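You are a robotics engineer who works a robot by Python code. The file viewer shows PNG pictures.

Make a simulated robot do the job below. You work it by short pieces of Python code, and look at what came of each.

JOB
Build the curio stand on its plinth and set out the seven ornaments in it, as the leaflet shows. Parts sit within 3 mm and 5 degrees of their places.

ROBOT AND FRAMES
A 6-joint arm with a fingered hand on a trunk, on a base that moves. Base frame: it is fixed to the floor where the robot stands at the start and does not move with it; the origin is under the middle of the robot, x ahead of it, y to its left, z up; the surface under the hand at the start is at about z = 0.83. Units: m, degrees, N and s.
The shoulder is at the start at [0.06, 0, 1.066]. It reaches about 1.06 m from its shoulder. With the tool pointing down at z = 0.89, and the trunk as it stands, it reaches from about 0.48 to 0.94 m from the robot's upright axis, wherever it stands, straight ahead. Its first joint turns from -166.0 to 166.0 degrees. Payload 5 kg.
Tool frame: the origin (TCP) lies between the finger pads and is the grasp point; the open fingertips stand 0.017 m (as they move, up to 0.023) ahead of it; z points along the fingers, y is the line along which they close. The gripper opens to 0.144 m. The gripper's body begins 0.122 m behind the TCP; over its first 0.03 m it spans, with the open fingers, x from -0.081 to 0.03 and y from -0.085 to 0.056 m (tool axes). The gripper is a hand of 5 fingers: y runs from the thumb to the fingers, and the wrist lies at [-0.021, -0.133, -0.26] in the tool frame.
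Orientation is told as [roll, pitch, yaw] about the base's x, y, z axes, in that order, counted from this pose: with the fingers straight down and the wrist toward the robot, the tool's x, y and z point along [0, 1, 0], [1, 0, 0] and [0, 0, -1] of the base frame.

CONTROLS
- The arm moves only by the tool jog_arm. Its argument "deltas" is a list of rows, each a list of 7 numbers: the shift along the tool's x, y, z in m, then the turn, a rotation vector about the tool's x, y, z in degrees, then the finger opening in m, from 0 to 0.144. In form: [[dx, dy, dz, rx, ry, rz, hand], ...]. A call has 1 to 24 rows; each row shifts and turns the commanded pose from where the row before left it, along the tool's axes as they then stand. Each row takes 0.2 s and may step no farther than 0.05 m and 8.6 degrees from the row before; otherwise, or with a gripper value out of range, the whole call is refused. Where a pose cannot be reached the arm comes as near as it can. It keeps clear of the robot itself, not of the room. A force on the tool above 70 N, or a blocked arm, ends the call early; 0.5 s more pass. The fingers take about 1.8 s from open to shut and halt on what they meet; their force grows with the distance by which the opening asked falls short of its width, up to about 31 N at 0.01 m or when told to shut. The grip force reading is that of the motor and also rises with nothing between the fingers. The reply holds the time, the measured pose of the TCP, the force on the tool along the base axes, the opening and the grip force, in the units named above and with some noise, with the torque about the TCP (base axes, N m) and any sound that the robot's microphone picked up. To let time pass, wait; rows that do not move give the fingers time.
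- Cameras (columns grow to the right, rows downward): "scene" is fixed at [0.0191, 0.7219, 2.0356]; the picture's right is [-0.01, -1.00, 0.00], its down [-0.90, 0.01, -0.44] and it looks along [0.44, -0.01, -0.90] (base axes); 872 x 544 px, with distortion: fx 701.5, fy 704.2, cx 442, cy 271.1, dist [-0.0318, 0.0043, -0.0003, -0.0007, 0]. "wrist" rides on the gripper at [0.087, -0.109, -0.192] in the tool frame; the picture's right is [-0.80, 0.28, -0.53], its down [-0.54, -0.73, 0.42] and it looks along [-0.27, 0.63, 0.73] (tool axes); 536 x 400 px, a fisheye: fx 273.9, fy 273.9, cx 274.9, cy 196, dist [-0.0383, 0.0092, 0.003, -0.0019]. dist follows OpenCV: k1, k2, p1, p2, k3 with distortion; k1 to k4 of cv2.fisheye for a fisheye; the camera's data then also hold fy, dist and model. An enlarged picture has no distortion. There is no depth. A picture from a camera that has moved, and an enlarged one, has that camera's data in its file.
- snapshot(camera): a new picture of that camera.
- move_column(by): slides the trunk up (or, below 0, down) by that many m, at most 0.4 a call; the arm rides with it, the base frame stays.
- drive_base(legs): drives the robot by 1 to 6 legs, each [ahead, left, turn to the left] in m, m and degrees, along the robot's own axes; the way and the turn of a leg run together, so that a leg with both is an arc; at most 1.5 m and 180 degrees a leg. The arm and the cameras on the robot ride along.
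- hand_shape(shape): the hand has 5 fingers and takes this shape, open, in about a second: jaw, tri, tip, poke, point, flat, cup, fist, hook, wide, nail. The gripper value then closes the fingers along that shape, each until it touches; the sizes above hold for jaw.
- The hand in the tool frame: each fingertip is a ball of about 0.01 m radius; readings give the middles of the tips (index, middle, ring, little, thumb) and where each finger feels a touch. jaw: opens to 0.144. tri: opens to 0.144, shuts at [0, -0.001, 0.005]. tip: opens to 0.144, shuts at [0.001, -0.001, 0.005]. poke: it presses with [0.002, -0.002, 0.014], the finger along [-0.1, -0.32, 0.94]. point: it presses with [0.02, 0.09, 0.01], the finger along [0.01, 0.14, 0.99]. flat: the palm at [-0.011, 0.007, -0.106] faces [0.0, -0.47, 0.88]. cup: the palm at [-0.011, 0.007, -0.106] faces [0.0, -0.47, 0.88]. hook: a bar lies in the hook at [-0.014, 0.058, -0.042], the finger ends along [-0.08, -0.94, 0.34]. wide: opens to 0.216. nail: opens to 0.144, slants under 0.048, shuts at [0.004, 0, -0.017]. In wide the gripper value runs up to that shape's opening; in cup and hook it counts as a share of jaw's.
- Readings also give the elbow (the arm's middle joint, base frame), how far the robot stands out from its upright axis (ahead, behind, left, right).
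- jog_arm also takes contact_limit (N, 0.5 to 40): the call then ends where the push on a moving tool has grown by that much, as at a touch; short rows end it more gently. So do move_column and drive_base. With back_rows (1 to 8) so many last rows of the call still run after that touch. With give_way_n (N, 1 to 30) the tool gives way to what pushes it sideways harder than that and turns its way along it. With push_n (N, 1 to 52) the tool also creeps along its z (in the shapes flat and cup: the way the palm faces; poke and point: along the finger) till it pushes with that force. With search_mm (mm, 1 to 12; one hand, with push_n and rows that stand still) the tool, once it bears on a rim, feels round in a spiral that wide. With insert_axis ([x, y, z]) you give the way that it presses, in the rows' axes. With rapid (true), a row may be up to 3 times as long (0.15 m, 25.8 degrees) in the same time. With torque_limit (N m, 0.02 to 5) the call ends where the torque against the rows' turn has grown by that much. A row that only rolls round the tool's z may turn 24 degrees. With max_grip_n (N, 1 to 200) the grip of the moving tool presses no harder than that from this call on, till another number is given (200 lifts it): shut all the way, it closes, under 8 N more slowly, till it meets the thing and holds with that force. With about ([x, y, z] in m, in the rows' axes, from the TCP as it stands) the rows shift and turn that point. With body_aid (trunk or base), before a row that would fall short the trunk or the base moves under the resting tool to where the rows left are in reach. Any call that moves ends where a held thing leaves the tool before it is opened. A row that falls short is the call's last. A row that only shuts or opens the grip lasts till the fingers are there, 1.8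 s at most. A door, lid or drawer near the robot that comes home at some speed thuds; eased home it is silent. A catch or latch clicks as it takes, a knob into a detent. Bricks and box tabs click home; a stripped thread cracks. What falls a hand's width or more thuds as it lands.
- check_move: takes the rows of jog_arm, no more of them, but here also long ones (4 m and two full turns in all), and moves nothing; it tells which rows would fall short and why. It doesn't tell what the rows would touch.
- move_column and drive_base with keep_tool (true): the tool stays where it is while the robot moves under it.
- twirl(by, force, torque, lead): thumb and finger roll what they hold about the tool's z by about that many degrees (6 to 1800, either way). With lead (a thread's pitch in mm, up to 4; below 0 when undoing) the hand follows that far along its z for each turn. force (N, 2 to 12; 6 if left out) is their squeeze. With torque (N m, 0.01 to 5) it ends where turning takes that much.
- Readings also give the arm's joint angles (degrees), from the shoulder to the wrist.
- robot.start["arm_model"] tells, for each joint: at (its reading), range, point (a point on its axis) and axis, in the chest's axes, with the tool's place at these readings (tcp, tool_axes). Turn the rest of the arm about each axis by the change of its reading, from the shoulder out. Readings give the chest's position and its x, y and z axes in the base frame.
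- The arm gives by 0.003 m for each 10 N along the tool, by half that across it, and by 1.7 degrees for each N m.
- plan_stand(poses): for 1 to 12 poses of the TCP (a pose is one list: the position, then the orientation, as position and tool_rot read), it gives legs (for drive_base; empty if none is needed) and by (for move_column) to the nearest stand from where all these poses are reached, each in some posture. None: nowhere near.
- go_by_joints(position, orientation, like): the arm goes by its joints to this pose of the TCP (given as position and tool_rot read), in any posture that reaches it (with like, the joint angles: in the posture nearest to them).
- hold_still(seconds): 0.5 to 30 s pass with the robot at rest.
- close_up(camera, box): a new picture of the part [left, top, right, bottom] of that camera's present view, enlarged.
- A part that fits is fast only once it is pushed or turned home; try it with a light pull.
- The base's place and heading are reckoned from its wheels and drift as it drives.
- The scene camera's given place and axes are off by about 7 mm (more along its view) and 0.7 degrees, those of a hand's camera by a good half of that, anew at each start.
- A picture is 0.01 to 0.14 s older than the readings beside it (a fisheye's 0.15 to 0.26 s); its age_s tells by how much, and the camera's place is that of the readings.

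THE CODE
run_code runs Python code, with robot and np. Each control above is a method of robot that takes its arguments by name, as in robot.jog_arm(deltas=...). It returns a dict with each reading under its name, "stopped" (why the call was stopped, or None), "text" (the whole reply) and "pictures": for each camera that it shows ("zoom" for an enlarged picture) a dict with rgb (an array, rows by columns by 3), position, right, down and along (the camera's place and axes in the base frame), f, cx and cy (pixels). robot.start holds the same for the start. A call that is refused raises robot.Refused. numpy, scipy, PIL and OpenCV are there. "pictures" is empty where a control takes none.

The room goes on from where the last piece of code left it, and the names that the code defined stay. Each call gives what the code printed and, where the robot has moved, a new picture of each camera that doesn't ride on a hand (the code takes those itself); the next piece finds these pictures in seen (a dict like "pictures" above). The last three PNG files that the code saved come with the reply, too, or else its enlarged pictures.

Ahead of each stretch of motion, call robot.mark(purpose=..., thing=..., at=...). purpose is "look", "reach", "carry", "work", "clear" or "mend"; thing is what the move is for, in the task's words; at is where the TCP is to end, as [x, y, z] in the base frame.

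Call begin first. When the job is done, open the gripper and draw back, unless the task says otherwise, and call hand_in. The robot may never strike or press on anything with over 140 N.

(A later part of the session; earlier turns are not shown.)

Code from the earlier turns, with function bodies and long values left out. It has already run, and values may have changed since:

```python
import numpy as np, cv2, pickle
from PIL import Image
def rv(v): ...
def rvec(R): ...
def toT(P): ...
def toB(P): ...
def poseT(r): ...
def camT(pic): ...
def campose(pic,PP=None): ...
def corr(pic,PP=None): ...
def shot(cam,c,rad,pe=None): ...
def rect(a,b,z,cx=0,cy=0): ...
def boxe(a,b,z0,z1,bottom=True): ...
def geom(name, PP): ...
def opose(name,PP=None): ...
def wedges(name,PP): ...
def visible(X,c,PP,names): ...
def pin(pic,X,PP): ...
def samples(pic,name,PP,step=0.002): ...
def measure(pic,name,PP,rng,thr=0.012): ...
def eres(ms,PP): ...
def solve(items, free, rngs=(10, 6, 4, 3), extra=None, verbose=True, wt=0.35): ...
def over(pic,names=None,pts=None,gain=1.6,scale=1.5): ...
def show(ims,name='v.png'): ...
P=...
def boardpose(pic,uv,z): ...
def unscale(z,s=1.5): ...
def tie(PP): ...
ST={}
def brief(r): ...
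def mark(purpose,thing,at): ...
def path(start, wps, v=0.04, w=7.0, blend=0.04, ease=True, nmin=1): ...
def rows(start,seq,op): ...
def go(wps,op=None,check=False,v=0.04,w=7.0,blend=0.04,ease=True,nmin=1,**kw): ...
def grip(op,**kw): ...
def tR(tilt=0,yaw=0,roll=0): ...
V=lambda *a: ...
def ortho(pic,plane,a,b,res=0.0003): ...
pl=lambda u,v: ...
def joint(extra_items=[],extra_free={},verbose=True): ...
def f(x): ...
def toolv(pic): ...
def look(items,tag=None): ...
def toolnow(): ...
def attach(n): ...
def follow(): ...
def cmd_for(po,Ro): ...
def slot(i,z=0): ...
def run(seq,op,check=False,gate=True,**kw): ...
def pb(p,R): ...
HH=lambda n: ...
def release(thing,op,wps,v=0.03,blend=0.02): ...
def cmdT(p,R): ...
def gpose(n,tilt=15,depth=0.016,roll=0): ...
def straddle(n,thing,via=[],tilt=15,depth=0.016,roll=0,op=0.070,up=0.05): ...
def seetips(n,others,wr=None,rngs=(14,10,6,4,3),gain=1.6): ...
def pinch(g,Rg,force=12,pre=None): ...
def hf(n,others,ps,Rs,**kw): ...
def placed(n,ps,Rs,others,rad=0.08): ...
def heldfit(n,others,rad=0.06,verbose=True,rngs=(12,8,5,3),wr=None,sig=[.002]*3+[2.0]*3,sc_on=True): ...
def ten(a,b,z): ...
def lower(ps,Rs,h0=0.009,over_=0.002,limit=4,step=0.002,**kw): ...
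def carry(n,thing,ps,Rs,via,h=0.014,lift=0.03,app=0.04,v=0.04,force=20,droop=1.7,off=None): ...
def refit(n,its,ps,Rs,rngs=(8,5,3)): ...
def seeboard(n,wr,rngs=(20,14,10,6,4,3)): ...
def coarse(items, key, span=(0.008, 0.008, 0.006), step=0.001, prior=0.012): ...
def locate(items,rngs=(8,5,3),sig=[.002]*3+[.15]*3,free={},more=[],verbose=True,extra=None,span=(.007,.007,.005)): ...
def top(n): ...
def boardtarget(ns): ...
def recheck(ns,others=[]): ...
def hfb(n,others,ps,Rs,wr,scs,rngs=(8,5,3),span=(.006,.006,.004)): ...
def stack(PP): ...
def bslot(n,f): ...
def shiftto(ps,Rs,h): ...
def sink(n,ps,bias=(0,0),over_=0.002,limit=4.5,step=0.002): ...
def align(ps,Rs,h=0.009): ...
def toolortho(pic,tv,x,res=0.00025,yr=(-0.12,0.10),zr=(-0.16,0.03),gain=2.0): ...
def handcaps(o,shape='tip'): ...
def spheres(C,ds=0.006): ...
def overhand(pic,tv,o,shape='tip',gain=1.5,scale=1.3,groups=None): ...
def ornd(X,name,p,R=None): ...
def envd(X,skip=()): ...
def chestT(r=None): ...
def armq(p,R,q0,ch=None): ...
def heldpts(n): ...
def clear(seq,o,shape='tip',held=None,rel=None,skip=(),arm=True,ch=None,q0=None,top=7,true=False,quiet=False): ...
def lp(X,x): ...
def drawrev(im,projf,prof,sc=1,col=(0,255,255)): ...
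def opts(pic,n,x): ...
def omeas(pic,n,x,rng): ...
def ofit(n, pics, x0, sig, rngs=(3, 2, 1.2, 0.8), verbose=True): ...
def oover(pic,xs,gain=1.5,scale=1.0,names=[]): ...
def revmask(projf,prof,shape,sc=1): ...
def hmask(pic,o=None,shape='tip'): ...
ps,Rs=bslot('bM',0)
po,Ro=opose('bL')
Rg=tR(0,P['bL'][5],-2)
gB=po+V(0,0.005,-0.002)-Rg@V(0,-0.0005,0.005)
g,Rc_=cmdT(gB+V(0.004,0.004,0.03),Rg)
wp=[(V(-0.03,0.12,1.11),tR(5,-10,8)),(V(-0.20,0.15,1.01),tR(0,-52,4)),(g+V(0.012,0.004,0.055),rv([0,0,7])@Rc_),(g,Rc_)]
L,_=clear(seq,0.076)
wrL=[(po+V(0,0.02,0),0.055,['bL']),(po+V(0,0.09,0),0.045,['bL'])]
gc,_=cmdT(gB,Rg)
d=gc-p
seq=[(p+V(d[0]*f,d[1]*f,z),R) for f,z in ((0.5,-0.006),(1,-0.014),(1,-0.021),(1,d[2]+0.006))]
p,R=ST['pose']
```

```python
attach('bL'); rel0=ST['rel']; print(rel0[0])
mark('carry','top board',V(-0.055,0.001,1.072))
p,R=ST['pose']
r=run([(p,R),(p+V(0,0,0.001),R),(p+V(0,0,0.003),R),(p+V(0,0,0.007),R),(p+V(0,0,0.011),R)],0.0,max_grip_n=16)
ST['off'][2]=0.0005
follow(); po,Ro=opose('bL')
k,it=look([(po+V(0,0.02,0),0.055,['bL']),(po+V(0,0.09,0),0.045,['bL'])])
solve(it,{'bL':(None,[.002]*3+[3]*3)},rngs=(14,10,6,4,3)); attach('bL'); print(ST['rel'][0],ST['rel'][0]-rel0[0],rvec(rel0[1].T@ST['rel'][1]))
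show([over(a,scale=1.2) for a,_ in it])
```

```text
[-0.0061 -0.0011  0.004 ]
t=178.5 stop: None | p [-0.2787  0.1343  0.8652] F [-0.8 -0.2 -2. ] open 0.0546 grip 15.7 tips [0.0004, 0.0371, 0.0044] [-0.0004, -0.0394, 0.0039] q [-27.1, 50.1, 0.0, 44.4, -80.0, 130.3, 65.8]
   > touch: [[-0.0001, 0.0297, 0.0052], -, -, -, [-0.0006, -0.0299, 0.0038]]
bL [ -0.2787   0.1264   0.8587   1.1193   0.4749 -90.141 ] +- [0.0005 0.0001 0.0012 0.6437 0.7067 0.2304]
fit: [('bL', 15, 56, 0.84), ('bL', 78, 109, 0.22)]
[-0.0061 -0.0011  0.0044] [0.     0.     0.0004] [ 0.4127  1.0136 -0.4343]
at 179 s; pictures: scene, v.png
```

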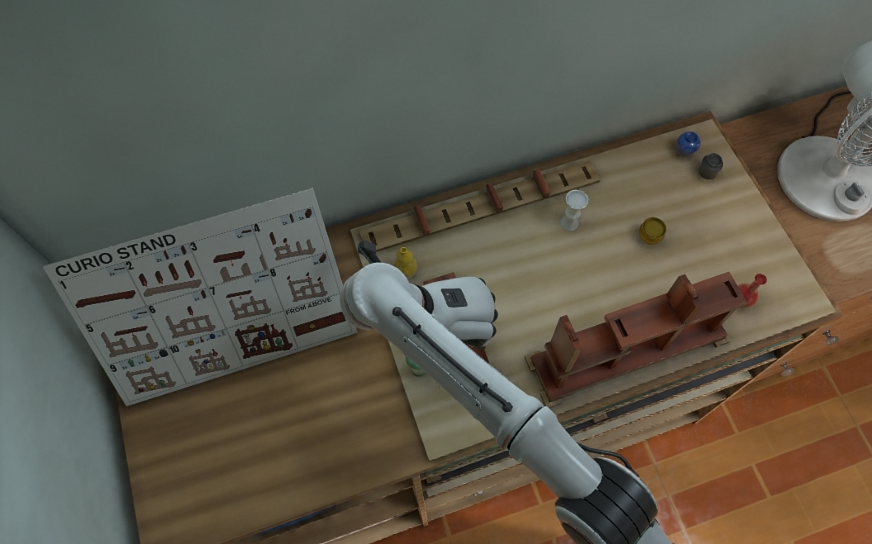

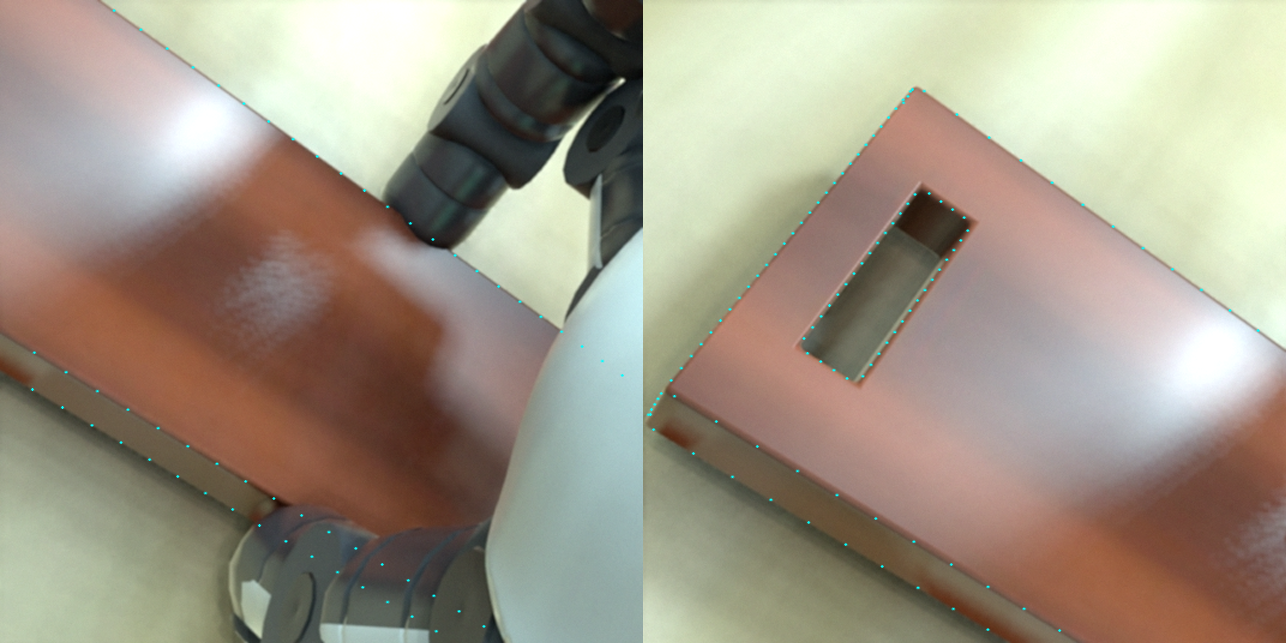

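```python
ps,Rs=boardtarget(['T8','M1'])
ST['off']=V(0.007,-0.001,0.001)
ph,Rh=cmd_for(ps+V(0,0,0.024),Rs); p,R=ST['pose']
wp=[(p+V(0.008,0.006,0.06),rv([0,0,5])@R),(V(-0.215,0.165,1.0),rv([0,0,40])@R),(V(-0.08,0.14,1.125),rv([0,0,-4])@Rh),(ph+V(0,0,0.025),Rh),(ph,Rh)]
seq=path(ST['pose'],wp,v=0.03,w=5.5,blend=0.035)
L,_=clear(seq,0.055,held='bL',top=9); assert L[0][1][0]>0.008
r=run(seq,0.0)
wr=[(ps+V(-0.02,0,0),0.055),(ps+V(-0.095,0,-0.01),0.05),(ps+V(-0.1,0,-0.13),0.06)]; scs=[(ps+V(-0.06,0,-0.02),0.07),(ps+V(0.09,0,-0.04),0.07)]
it,sc=hfb('bL',['T8','M1','bS','bM'],ps,Rs,wr,scs,rngs=(14,10,6,4,3))
show([over(it[1][0],gain=1.5,scale=1.3),over(sc[1][0],gain=1.5,scale=1.15)],'v2.png')
```

```text
tops [[-0.1508  0.0006  1.0551]
 [ 0.051   0.0019  1.0551]] spacing [0.2018] yaw 0.39396073053274644 [np.float64(0.59), np.float64(-0.1)]
CLEAR mm: held/mat 15@0, held/T8 17@24, held/M1 17@24, thumb/green 18@0, held/bS 19@5, thumb/mat 19@0, index/mat 20@0, held/gourd 25@0, held/M6 26@5 | rows 25
   q min [-27. -10.  42. -83.  70. -29.   0.] max [  6.5  48.8  94.  -16.9 132.4  66.1   0. ] end [  7. -10.  94. -17.  70. -28.   0.]
t=185.1 stop: None | p [-0.0589  0.0042  1.0987] F [-0.2  0.4 -2. ] open 0.0546 grip 16.1 tips [0.0004, 0.0371, 0.0044] [-0.0004, -0.0394, 0.0039] q [6.0, -9.2, 0.0, 93.1, -17.4, 69.8, -27.6]
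   > touch: [[0.0002, 0.0302, 0.0048], -, -, -, [0.0003, -0.0297, 0.0045]]
coarse pe50 [0.    0.001 0.   ]
coarse bL [0.001 0.    0.001]
pe50 [ 0.0026  0.0012  0.0013 -0.3029 -0.0455  0.1493] +- [0.0003 0.0003 0.0003 0.0503 0.0502 0.0655]
bL [-0.049   0.0023  1.093   0.1821  1.2097  0.4166] +- [0.0001 0.0001 0.0004 0.3225 0.183  0.0931]
fit: (17, 0.36464015811110784)
tool seen [-0.0556  0.0035  1.0967] seen-cmd [0.0076 0.0003 0.0007] [-0.0613  0.072   0.152 ] read-cmd [0.0043 0.0009 0.0027]
OFFSET [0.0009 0.001  0.0241] [0.1862 1.209  0.0227] rel [-0.0063 -0.0013  0.004 ]
at 185 s; pictures: scene, v1.png, v2.png
```

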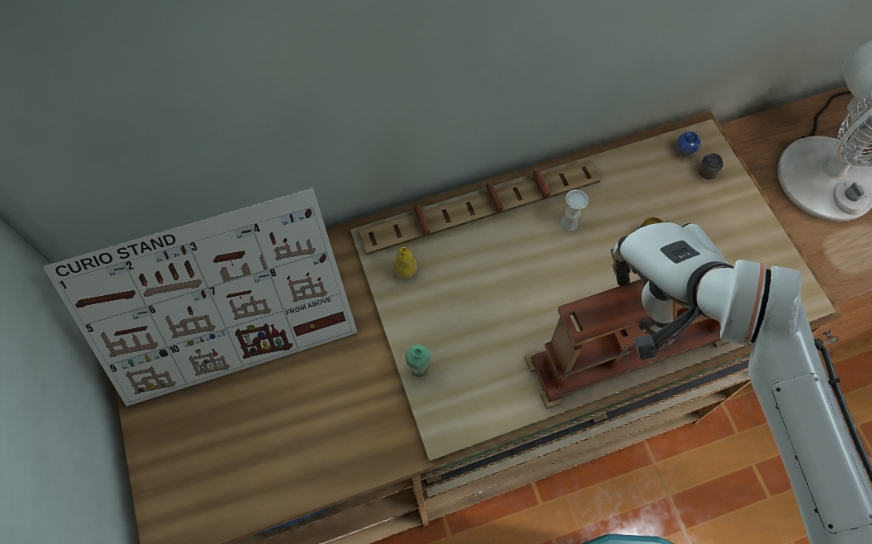

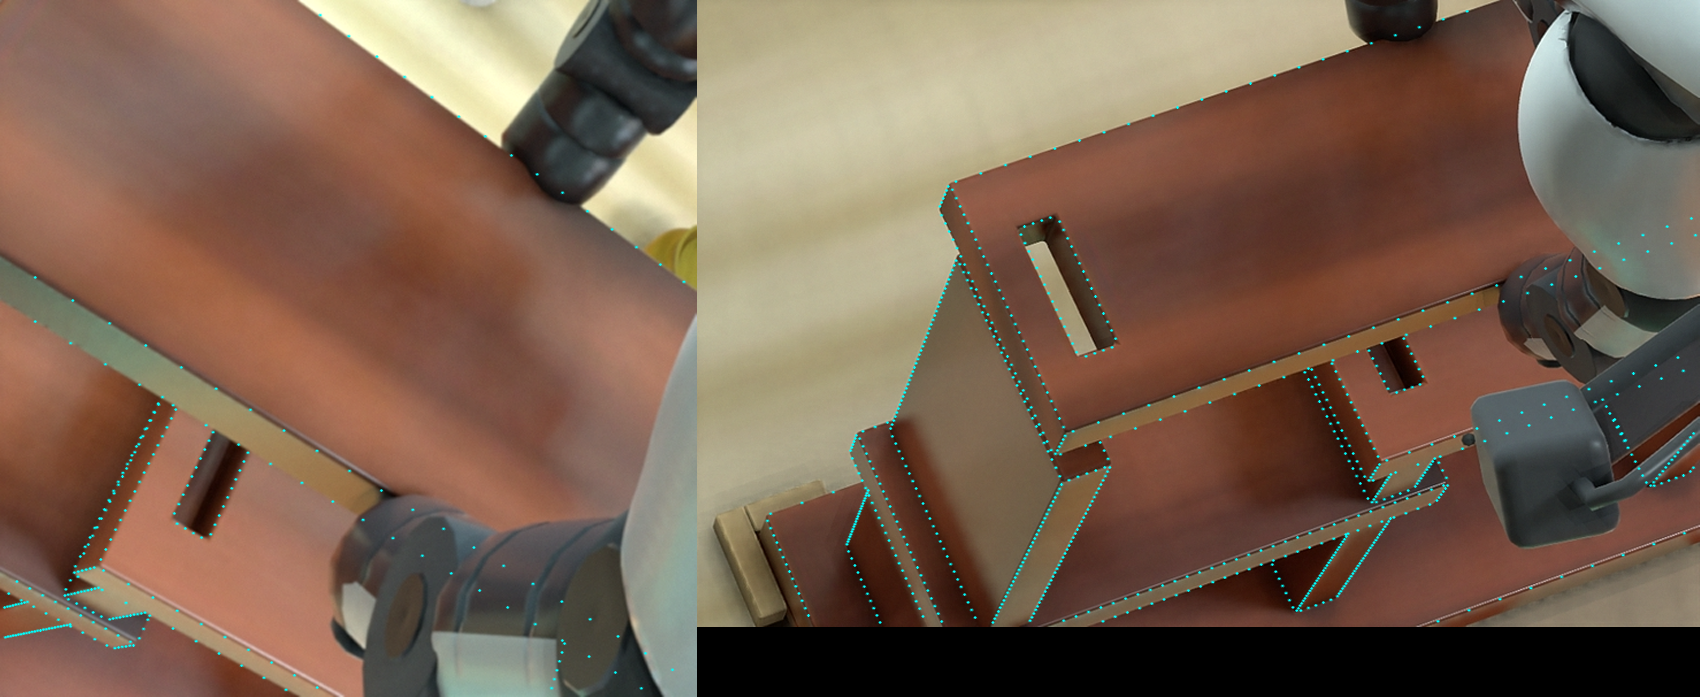

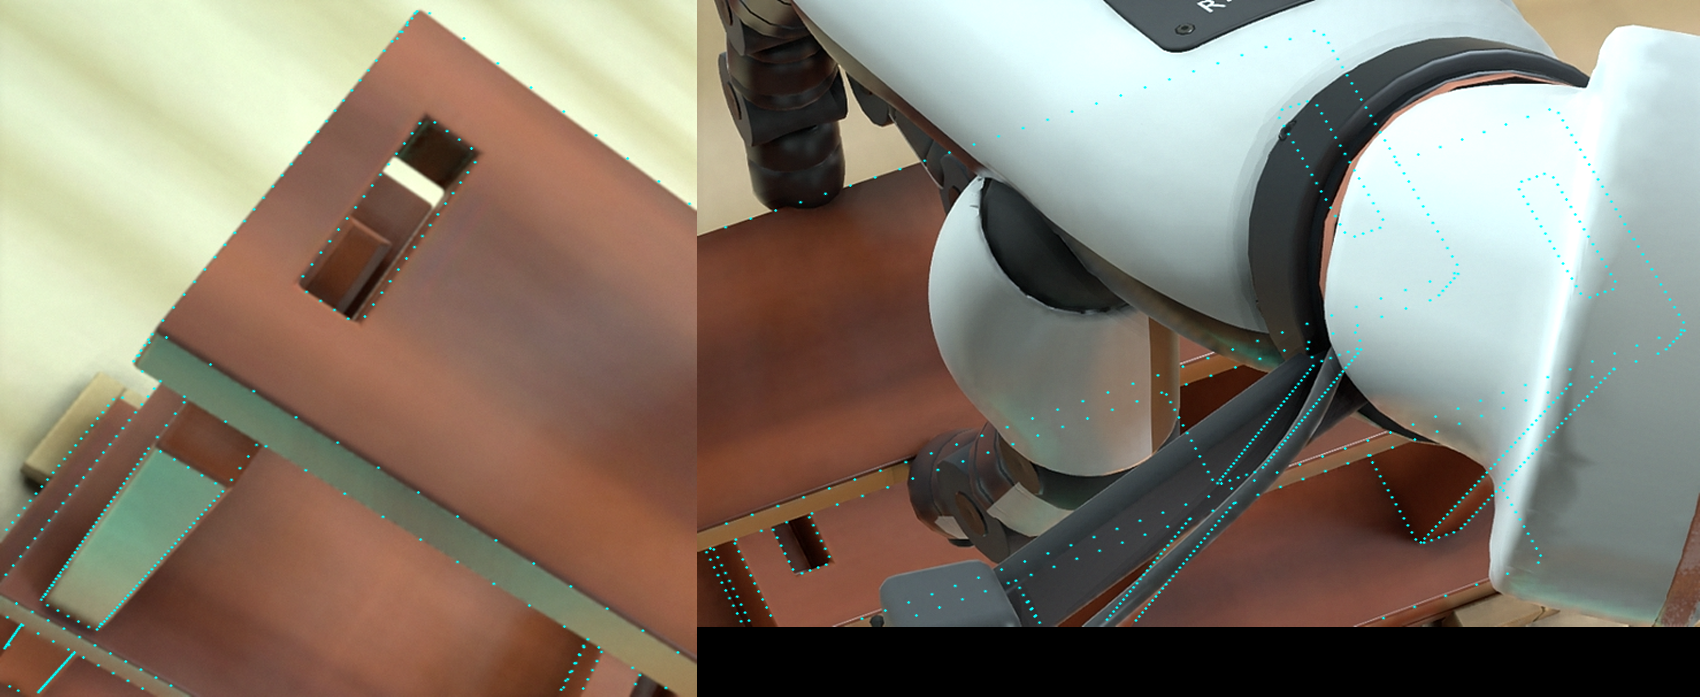

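```python
scs=[(ps+V(-0.06,0,-0.02),0.07),(ps+V(0.06,-0.02,-0.02),0.06)]
r=align(ps,Rs,0.0105)
it,sc=hfb('bL',['T8','M1','bS','bM'],ps,Rs,wr,scs)
d=P['bL'][:3]-ps; e=rvec(Rs.T@opose('bL')[1])
if np.abs(d[:2]).max()<0.0013 and abs(e[2])<0.2 and abs(e[1])<0.8:
    r=sink('bL',ps,limit=5.5,over_=0.003)
    it,sc=hfb('bL',['T8','M1','bS','bM'],ps,Rs,wr,scs)
show([over(it[1][0],gain=1.5,scale=1.3),over(sc[1][0],gain=1.5,scale=1.15)],'v2.png')
```

```text
t=186.2 stop: None | p [-0.0608  0.003   1.0871] F [-0.6  0.4 -1.3] open 0.0546 grip 15.8 tips [0.0004, 0.0371, 0.0044] [-0.0004, -0.0394, 0.0039] q [5.1, -10.0, 0.0, 95.7, -18.3, 67.4, -25.8]
   > touch: [[-0.0009, 0.0304, 0.0047], -, -, -, [-0.0008, -0.0299, 0.0035]]
coarse pe51 [-0.001  0.     0.002]
coarse bL [ 0.    -0.001  0.001]
pe51 [ 0.0031  0.001  -0.0012 -0.2903 -0.0781  0.1737] +- [0.0003 0.0003 0.0003 0.0554 0.0523 0.0654]
bL [-0.0502  0.0008  1.0801 -0.0003 -0.2544  0.2331] +- [0.0001 0.0002 0.0005 0.3265 0.2539 0.1111]
fit: (17, 0.4774637629462901)
tool seen [-0.0568  0.0023  1.0828] seen-cmd [0.0073 0.0001 0.0005] [0.2287 0.1181 0.0935] read-cmd [0.0034 0.0007 0.0048]
OFFSET [-0.0003 -0.0005  0.0112] [-0.0012 -0.2544 -0.1608] rel [-0.0063 -0.0016  0.0032]
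t=187.9 stop: stopped in row 6: the force on the tool changed by as much as was asked; the commanded pose now lies on the row's line, as far along as the tool got | p [-0.0595  0.0035  1.0811] F [ 0.2 -0.6  0.1] open 0.0546 grip 16.0 tips [0.0011, 0.0363, 0.0053] [-0.0008, -0.038, 0.003] q [5.1, -10.0, 0.0, 96.4, -18.0, 66.5, -25.6]
   > touch: [[0.0011, 0.0303, 0.0049], -, -, -, [-0.0003, -0.0298, 0.0044]]
   > stopped in row 6: the force on the tool changed by as much as was asked; the commanded pose now lies on the row's line, as far along as the tool got
coarse pe52 [0.    0.    0.001]
coarse bL [ 0.    -0.001 -0.001]
pe52 [ 0.0034  0.0018 -0.0015 -0.1144 -0.0449 -0.0087] +- [0.0003 0.0004 0.0003 0.0606 0.0553 0.0686]
bL [-0.0498  0.0019  1.0741  0.051   0.5083  1.5487] +- [0.0001 0.0002 0.0006 0.3256 0.278  0.1086]
fit: (17, 0.5141245442401394)
tool seen [-0.0562  0.0029  1.0779] seen-cmd [0.0074 0.0001 0.001 ] [0.3483 0.1682 0.0322] read-cmd [0.0041 0.0007 0.0041]
OFFSET [0.0001 0.0007 0.0052] [0.0527 0.5081 1.1547] rel [-0.0061 -0.0011  0.0043]
at 188 s; pictures: scene, v1.png, v2.png
```

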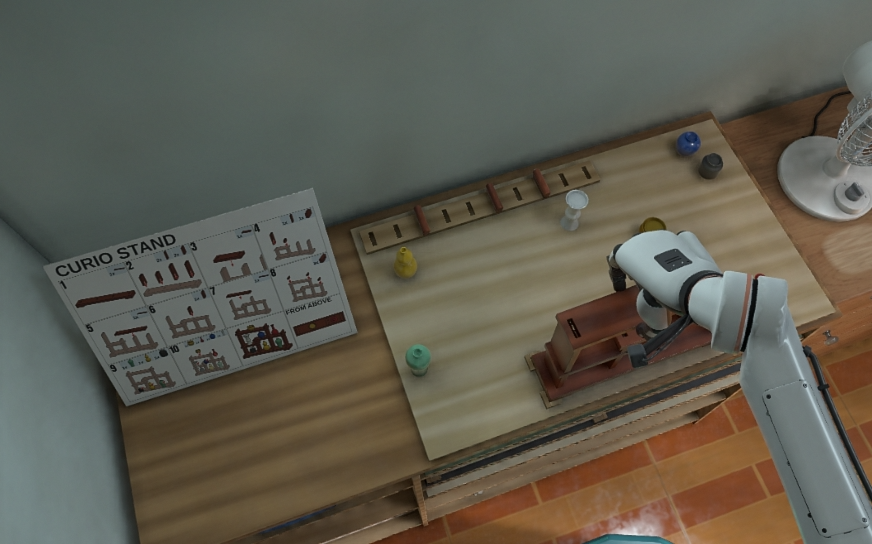

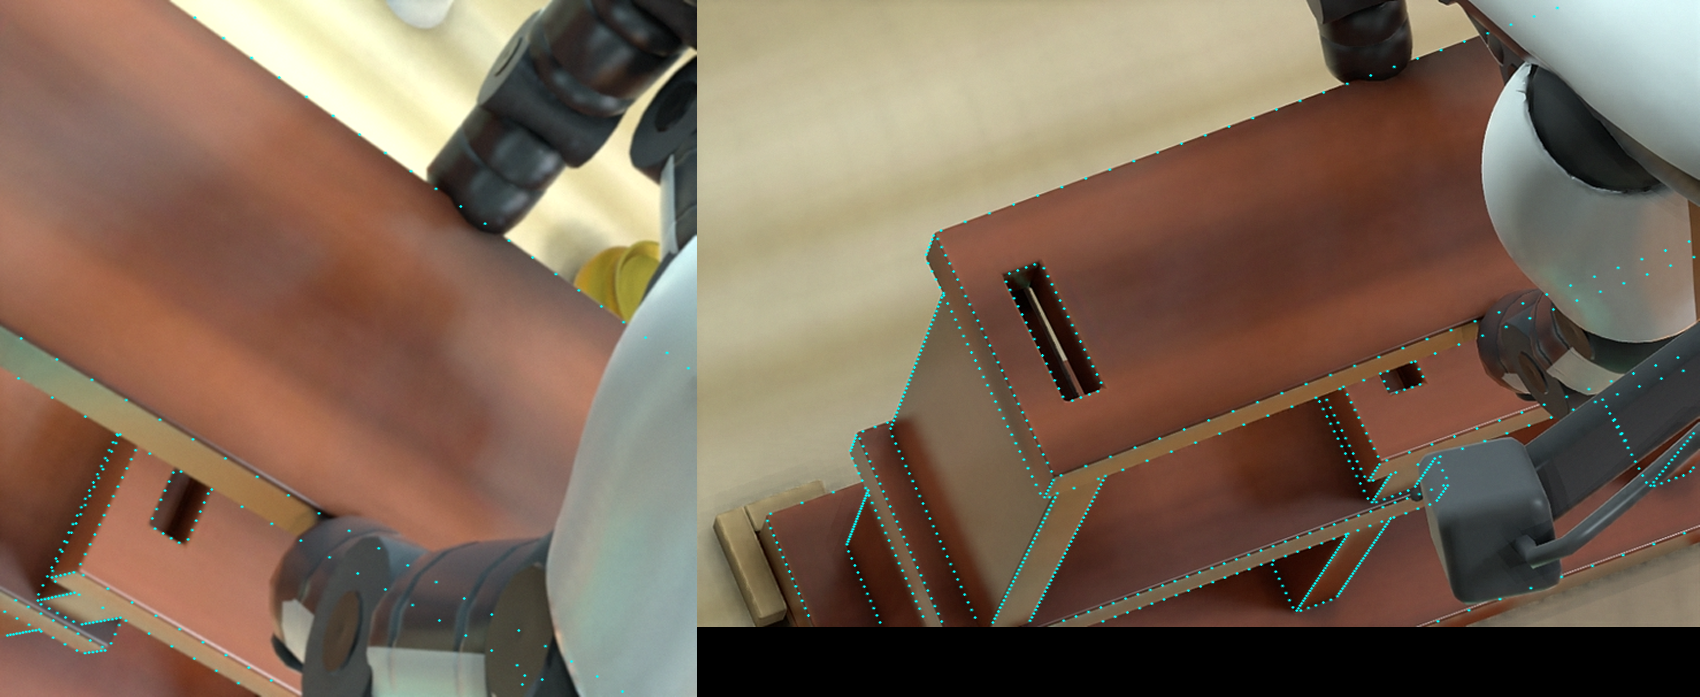

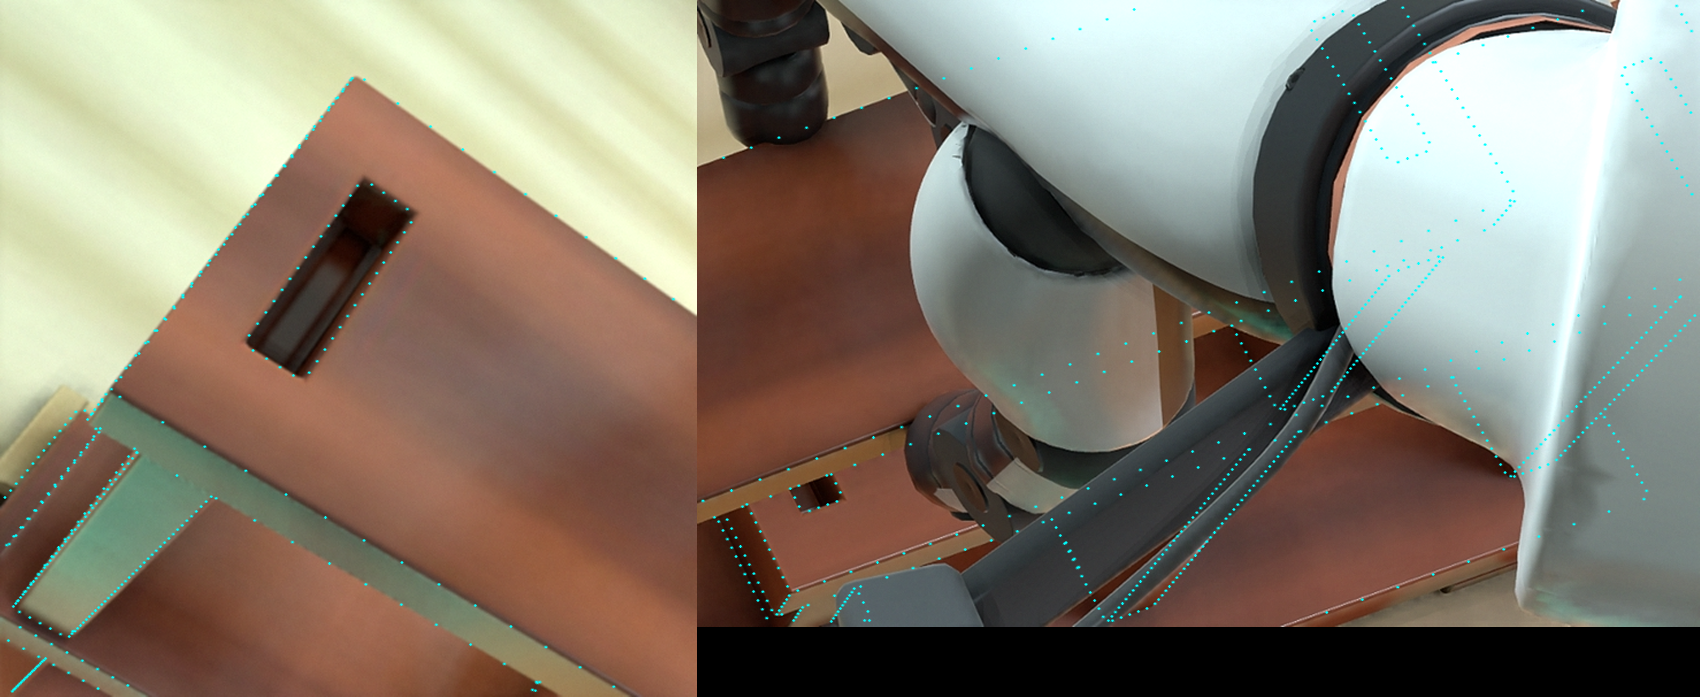

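```python
p,R=ST['pose']
r=run([(p+V(0,0,0.002),R),(p+V(0,0,0.004),R)],0.0)
it,sc=hfb('bL',['T8','M1','bS','bM'],ps,Rs,wr,scs)
k=it[0][0]['pe']
za=shot('wrist',ps+V(-0.10,-0.01,-0.005),0.03,k); zb=shot('scene',ps+V(-0.10,-0.005,-0.005),0.035)
Wn=robot.snapshot(camera='wrist')['pictures']['wrist']
show([over(za,gain=2,scale=1.2),over(zb,gain=2.2,scale=1.1)],'v1.png'); Image.fromarray(Wn['rgb']).resize((1072,800),Image.LANCZOS).save('w.png')
```

```text
t=188.7 stop: None | p [-0.0593  0.0029  1.0847] F [ 0.7 -0.4 -1.4] open 0.0546 grip 16.3 tips [0.0011, 0.0363, 0.0053] [0.0009, -0.0379, 0.0043] q [5.3, -10.0, 0.0, 95.8, -18.1, 67.1, -25.9]
   > touch: [[0.0013, 0.0294, 0.0042], -, -, -, [-0.0003, -0.0295, 0.0041]]
coarse pe53 [ 0.001  0.    -0.002]
coarse bL [0.    0.    0.001]
pe53 [ 0.0028  0.0014 -0.0017 -0.1978 -0.0042  0.0922] +- [0.0003 0.0004 0.0003 0.0588 0.0505 0.0661]
bL [-0.0491  0.0017  1.0771  0.0705  1.1407  1.4252] +- [0.0001 0.0002 0.0006 0.3388 0.2527 0.1003]
fit: (17, 0.43947515217461564)
tool seen [-0.0553  0.0027  1.0813] seen-cmd [ 0.0082 -0.0001  0.0003] [0.3405 0.2082 0.0364] read-cmd [0.0042 0.0001 0.0037]
OFFSET [0.0008 0.0004 0.0082] [0.0744 1.1404 1.0312] rel [-0.0059 -0.0011  0.0046]
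at 189 s; pictures: scene, v1.png, w.png
```

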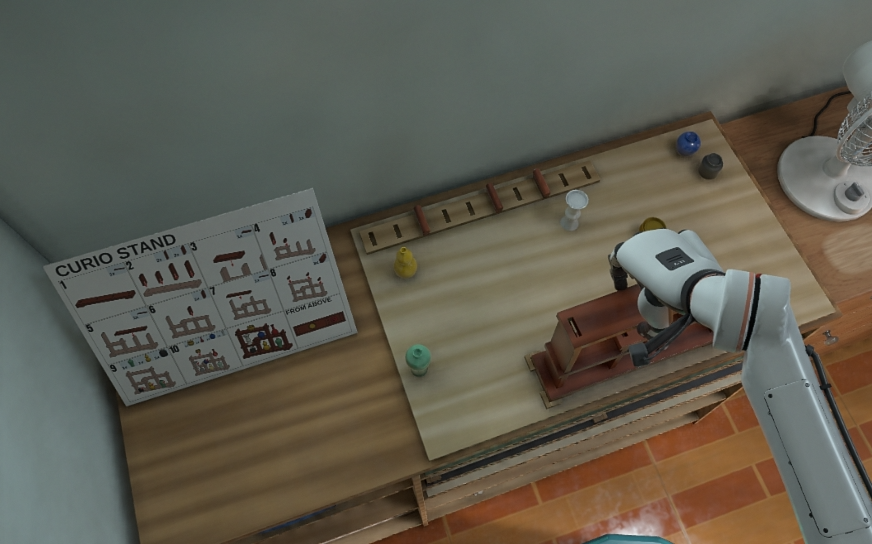

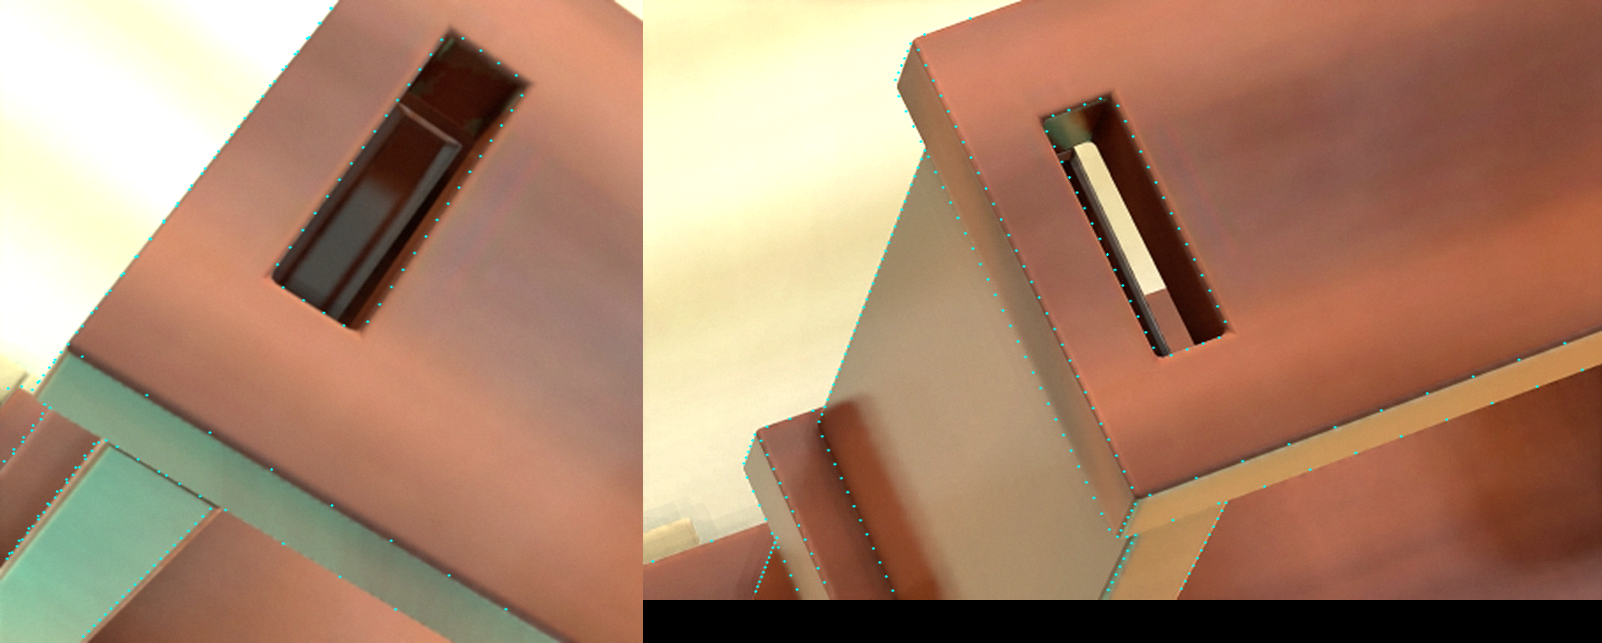

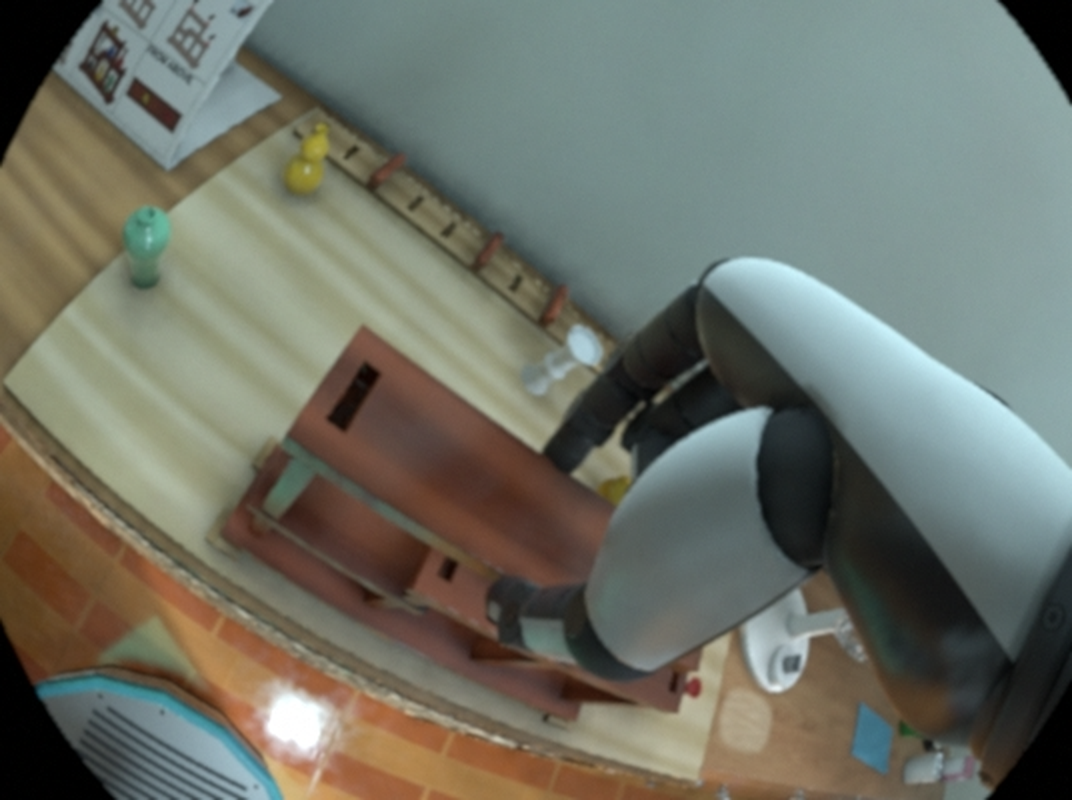

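```python
mark('carry','top board',V(-0.055,0.0015,1.0735))
print(cmd_for(ps+V(0,0,0.0095),Rs), ST['pose'])
r=align(ps,Rs,0.0095)
it,sc=hfb('bL',['T8','M1','bS','bM'],ps,Rs,wr,scs)
```

```text
(array([-0.0644,  0.0025,  1.0822]), array([[-0.9954,  0.0061,  0.0955],
       [ 0.0049,  0.9999, -0.0127],
       [-0.0956, -0.0122, -0.9953]])) (array([-0.0635,  0.0028,  1.081 ]), array([[-0.9971, -0.012 ,  0.0758],
       [-0.0128,  0.9999, -0.01  ],
       [-0.0757, -0.011 , -0.9971]]))
t=189.4 stop: None | p [-0.0585  0.0037  1.0853] F [-0.3  0.1 -1.8] open 0.0544 grip 15.8 tips [0.0011, 0.0363, 0.0053] [0.001, -0.0383, 0.0041] q [4.1, -9.7, 0.0, 95.3, -20.8, 68.0, -24.3]
   > touch: [[0.001, 0.031, 0.0052], -, -, -, [0.0007, -0.0302, 0.004]]
coarse pe54 [ 0.    -0.001 -0.001]
coarse bL [ 0.     0.002 -0.003]
pe54 [ 0.003   0.0009 -0.0003  0.0224 -0.0104 -0.1128] +- [0.0003 0.0004 0.0003 0.0658 0.0541 0.0739]
bL [-0.0503  0.0018  1.0769  0.2821  0.0983  0.1163] +- [0.0001 0.0002 0.0006 0.3627 0.2238 0.1084]
fit: (17, 0.5851922422028848)
tool seen [-0.0563  0.0023  1.0827] seen-cmd [ 0.0081 -0.0002  0.0005] [0.0134 0.2237 0.3078] read-cmd [0.0058 0.0012 0.0031]
OFFSET [-0.0004  0.0005  0.0079] [ 0.2824  0.0974 -0.2777] rel [-0.0054 -0.0004  0.0064]
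at 189 s; pictures: scene, v1.png
```

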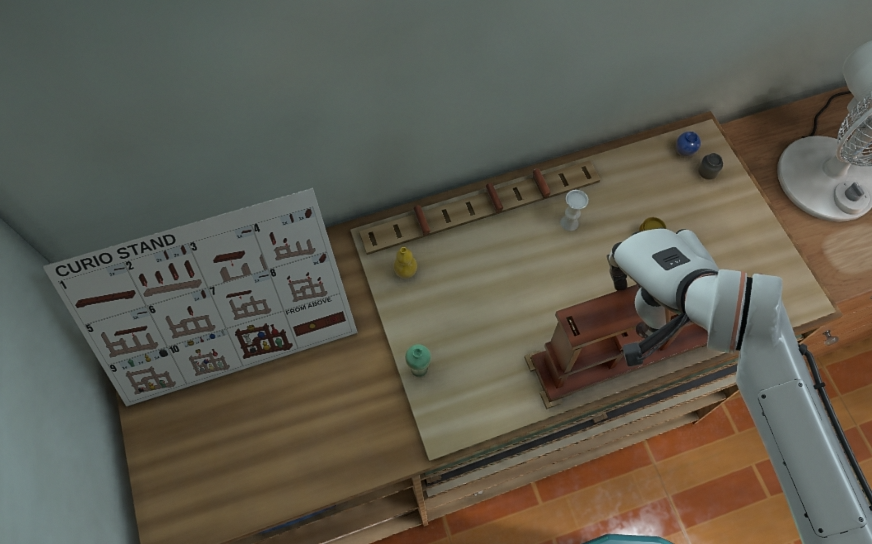

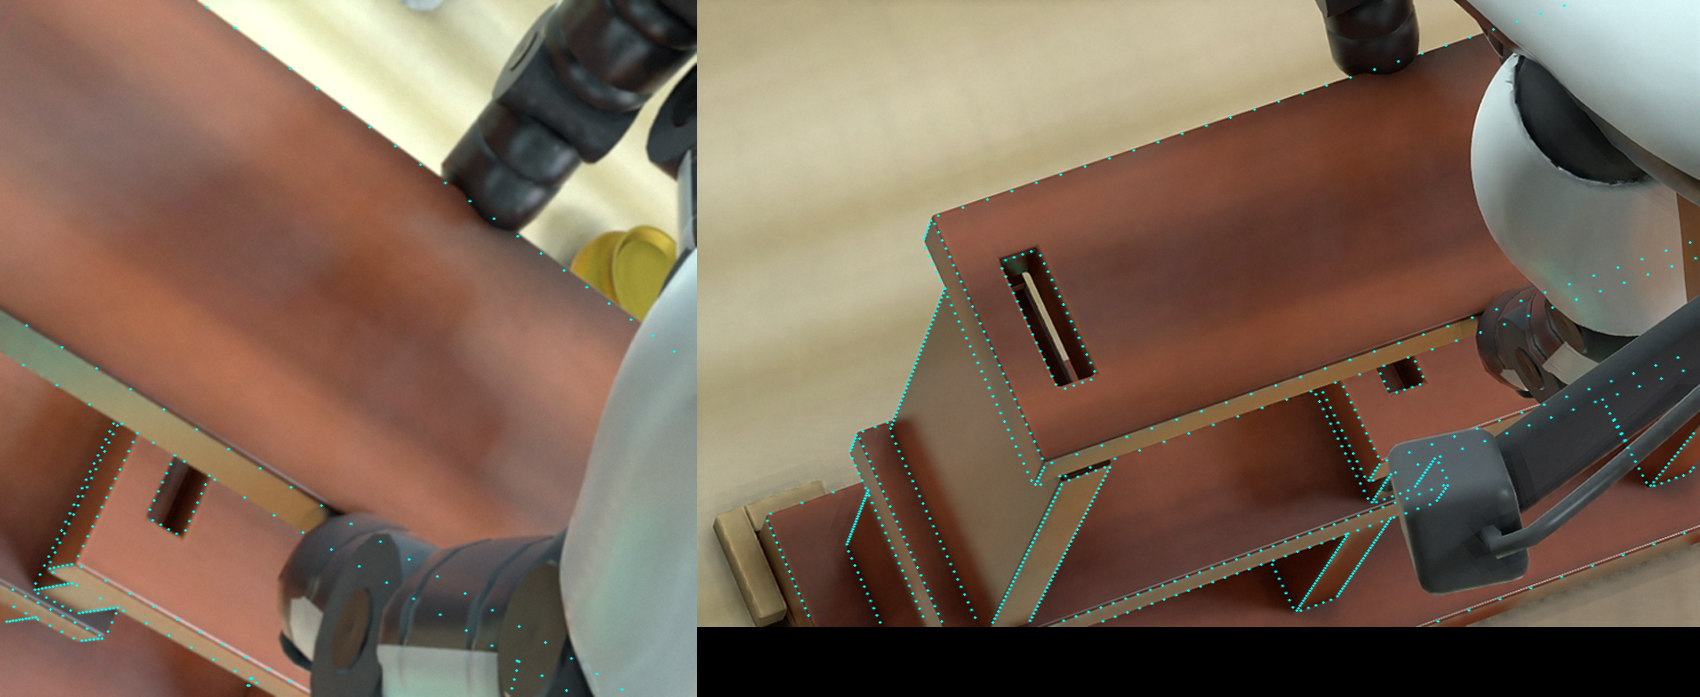

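```python
p1,R1=cmd_for(ps+V(0,0,0.0072),rv([0,0,0.05])@Rs)
seq=[(p1,R1)]+[(p1-V(0,0,0.0016*(i+1)),R1) for i in range(6)]
print(p1-ST['pose'][0], rvec(R1@ST['pose'][1].T))
r=run(seq,ST['op'],contact_limit=4.5)
it,sc=hfb('bL',['T8','M1','bS','bM'],ps,Rs,wr,scs)
```

```text
[ 0.0004 -0.0005 -0.0008] [-0.2835 -0.0978  0.3266]
t=191.3 stop: stopped in row 7: the force on the tool changed by as much as was asked; the commanded pose now lies on the row's line, as far along as the tool got | p [-0.0608  0.0017  1.0796] F [ 0.4 -0.  -2.2] open 0.0544 grip 15.6 tips [0.0011, 0.0363, 0.0053] [0.0004, -0.0377, 0.0042] q [4.0, -10.1, 0.0, 96.4, -20.5, 67.1, -24.0]
   > touch: [[0.001, 0.0297, 0.0057], -, -, -, [0.0011, -0.0296, 0.0047]]
   > stopped in row 7: the force on the tool changed by as much as was asked; the commanded pose now lies on the row's line, as far along as the tool got
coarse pe55 [ 0.001  0.001 -0.001]
coarse bL [0.    0.001 0.   ]
pe55 [ 0.003   0.0018 -0.0006 -0.139   0.0842  0.0717] +- [0.0004 0.0004 0.0004 0.0629 0.0646 0.069 ]
bL [-0.0512  0.0001  1.0714 -0.0188  0.2485 -0.371 ] +- [0.0001 0.0002 0.0007 0.3392 0.28   0.1133]
fit: (15, 0.5054007092155846)
tool seen [-0.0568  0.0009  1.0766] seen-cmd [0.0088 0.     0.0006] [0.1846 0.2422 0.2187] read-cmd [0.0048 0.0008 0.0036]
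OFFSET [-0.0013 -0.0012  0.0025] [-0.018   0.2485 -0.7649] rel [-0.0051 -0.0008  0.0057]
at 191 s; pictures: scene, v1.png
```

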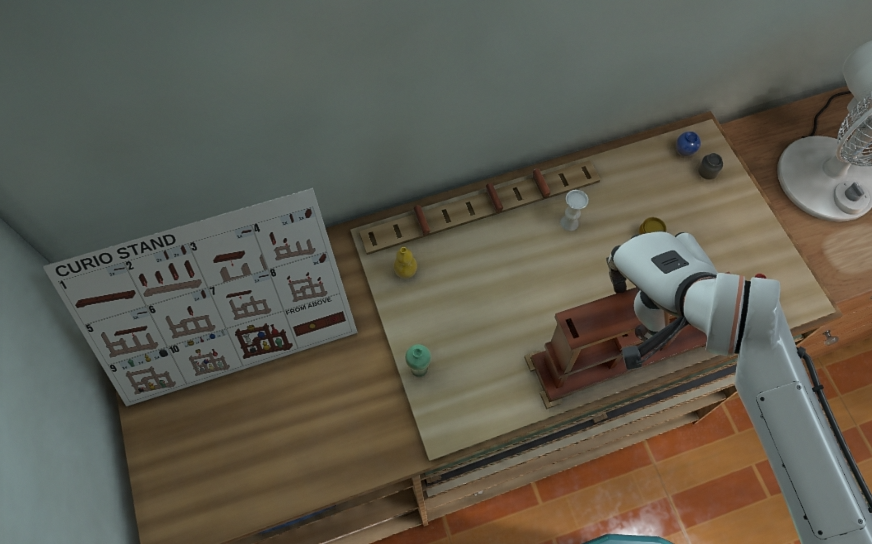

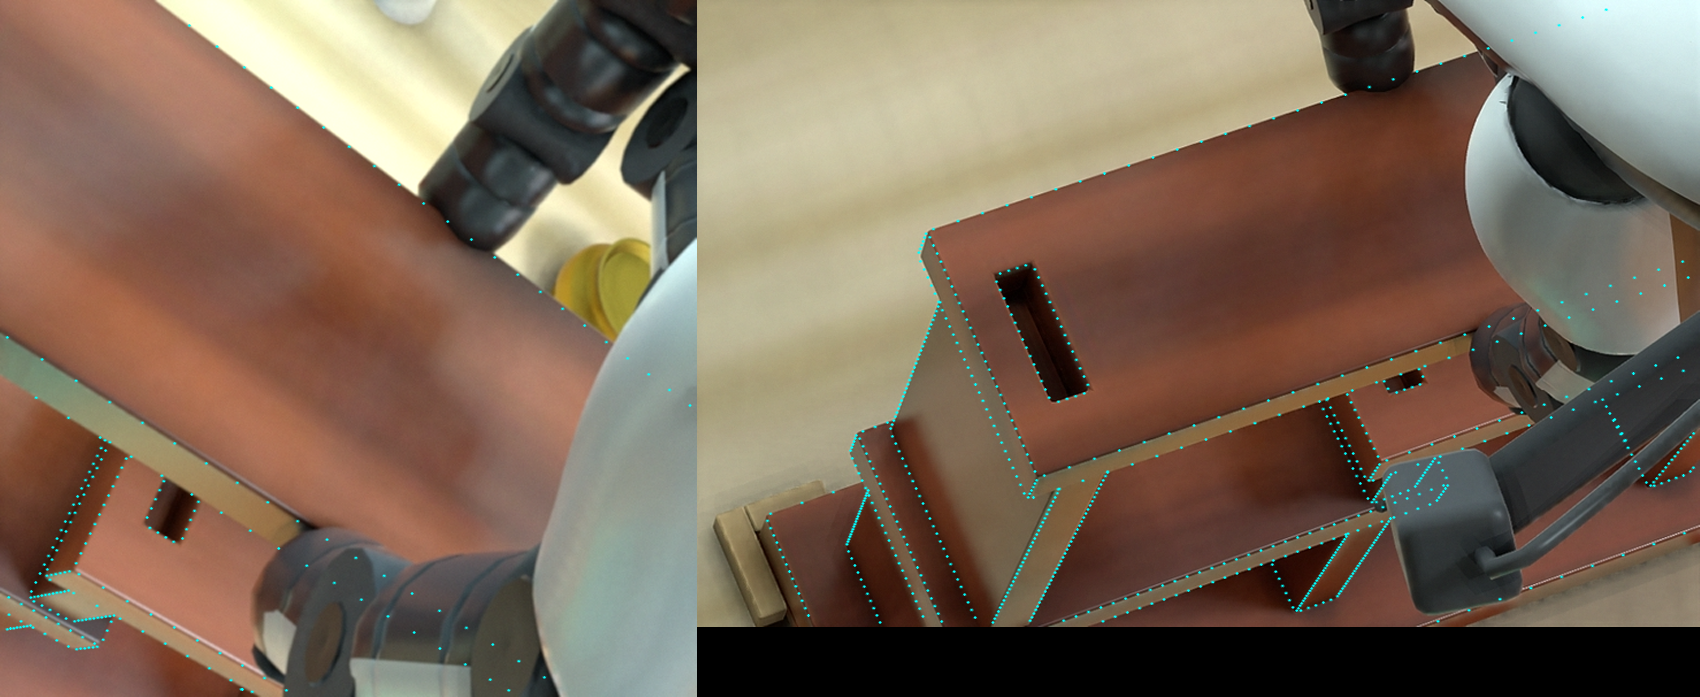

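```python
print(ST['pose'][0],rvec(ST['pose'][1]@R1.T),p1, ST['bias'], ST['r']['tool_rot'])
a=shot('scene',V(-0.15,-0.02,1.055),0.03); b=shot('scene',V(0.05,-0.028,0.96),0.07); c=shot('wrist',V(-0.15,-0.02,1.055),0.04,'pe55'); d=shot('wrist',V(0.04,-0.02,1.0),0.07,'pe55')
show([over(a,gain=1.6,scale=1.1),over(b,gain=1.6,scale=1.1)],'v1.png'); show([over(c,gain=1.6,scale=1.3),over(d,gain=1.6,scale=1.3)],'v2.png')
print({k:P[k] for k in ['bM','M1','T8','bS','bL']})
```

```text
[-0.0656  0.0009  1.076 ] [0. 0. 0.] [-0.064   0.002   1.0814] [-0.0048 -0.0008 -0.0036] [-5.5, 0.8, 18.9]
{'bM': array([0.0511, 0.002 , 0.985 , 0.    , 0.    , 0.2667]), 'M1': array([ 0.051 ,  0.0016,  0.985 , -0.2714,  0.0486, -0.1002]), 'T8': array([-0.1506,  0.0006,  0.9448,  0.0019, -0.0834,  0.5941]), 'bS': array([-0.0998,  0.0008,  0.9448,  0.    ,  0.    ,  0.3776]), 'bL': array([-0.0512,  0.0001,  1.0714, -0.0188,  0.2485, -0.371 ])}
at 191 s; pictures: v1.png, v2.png
```

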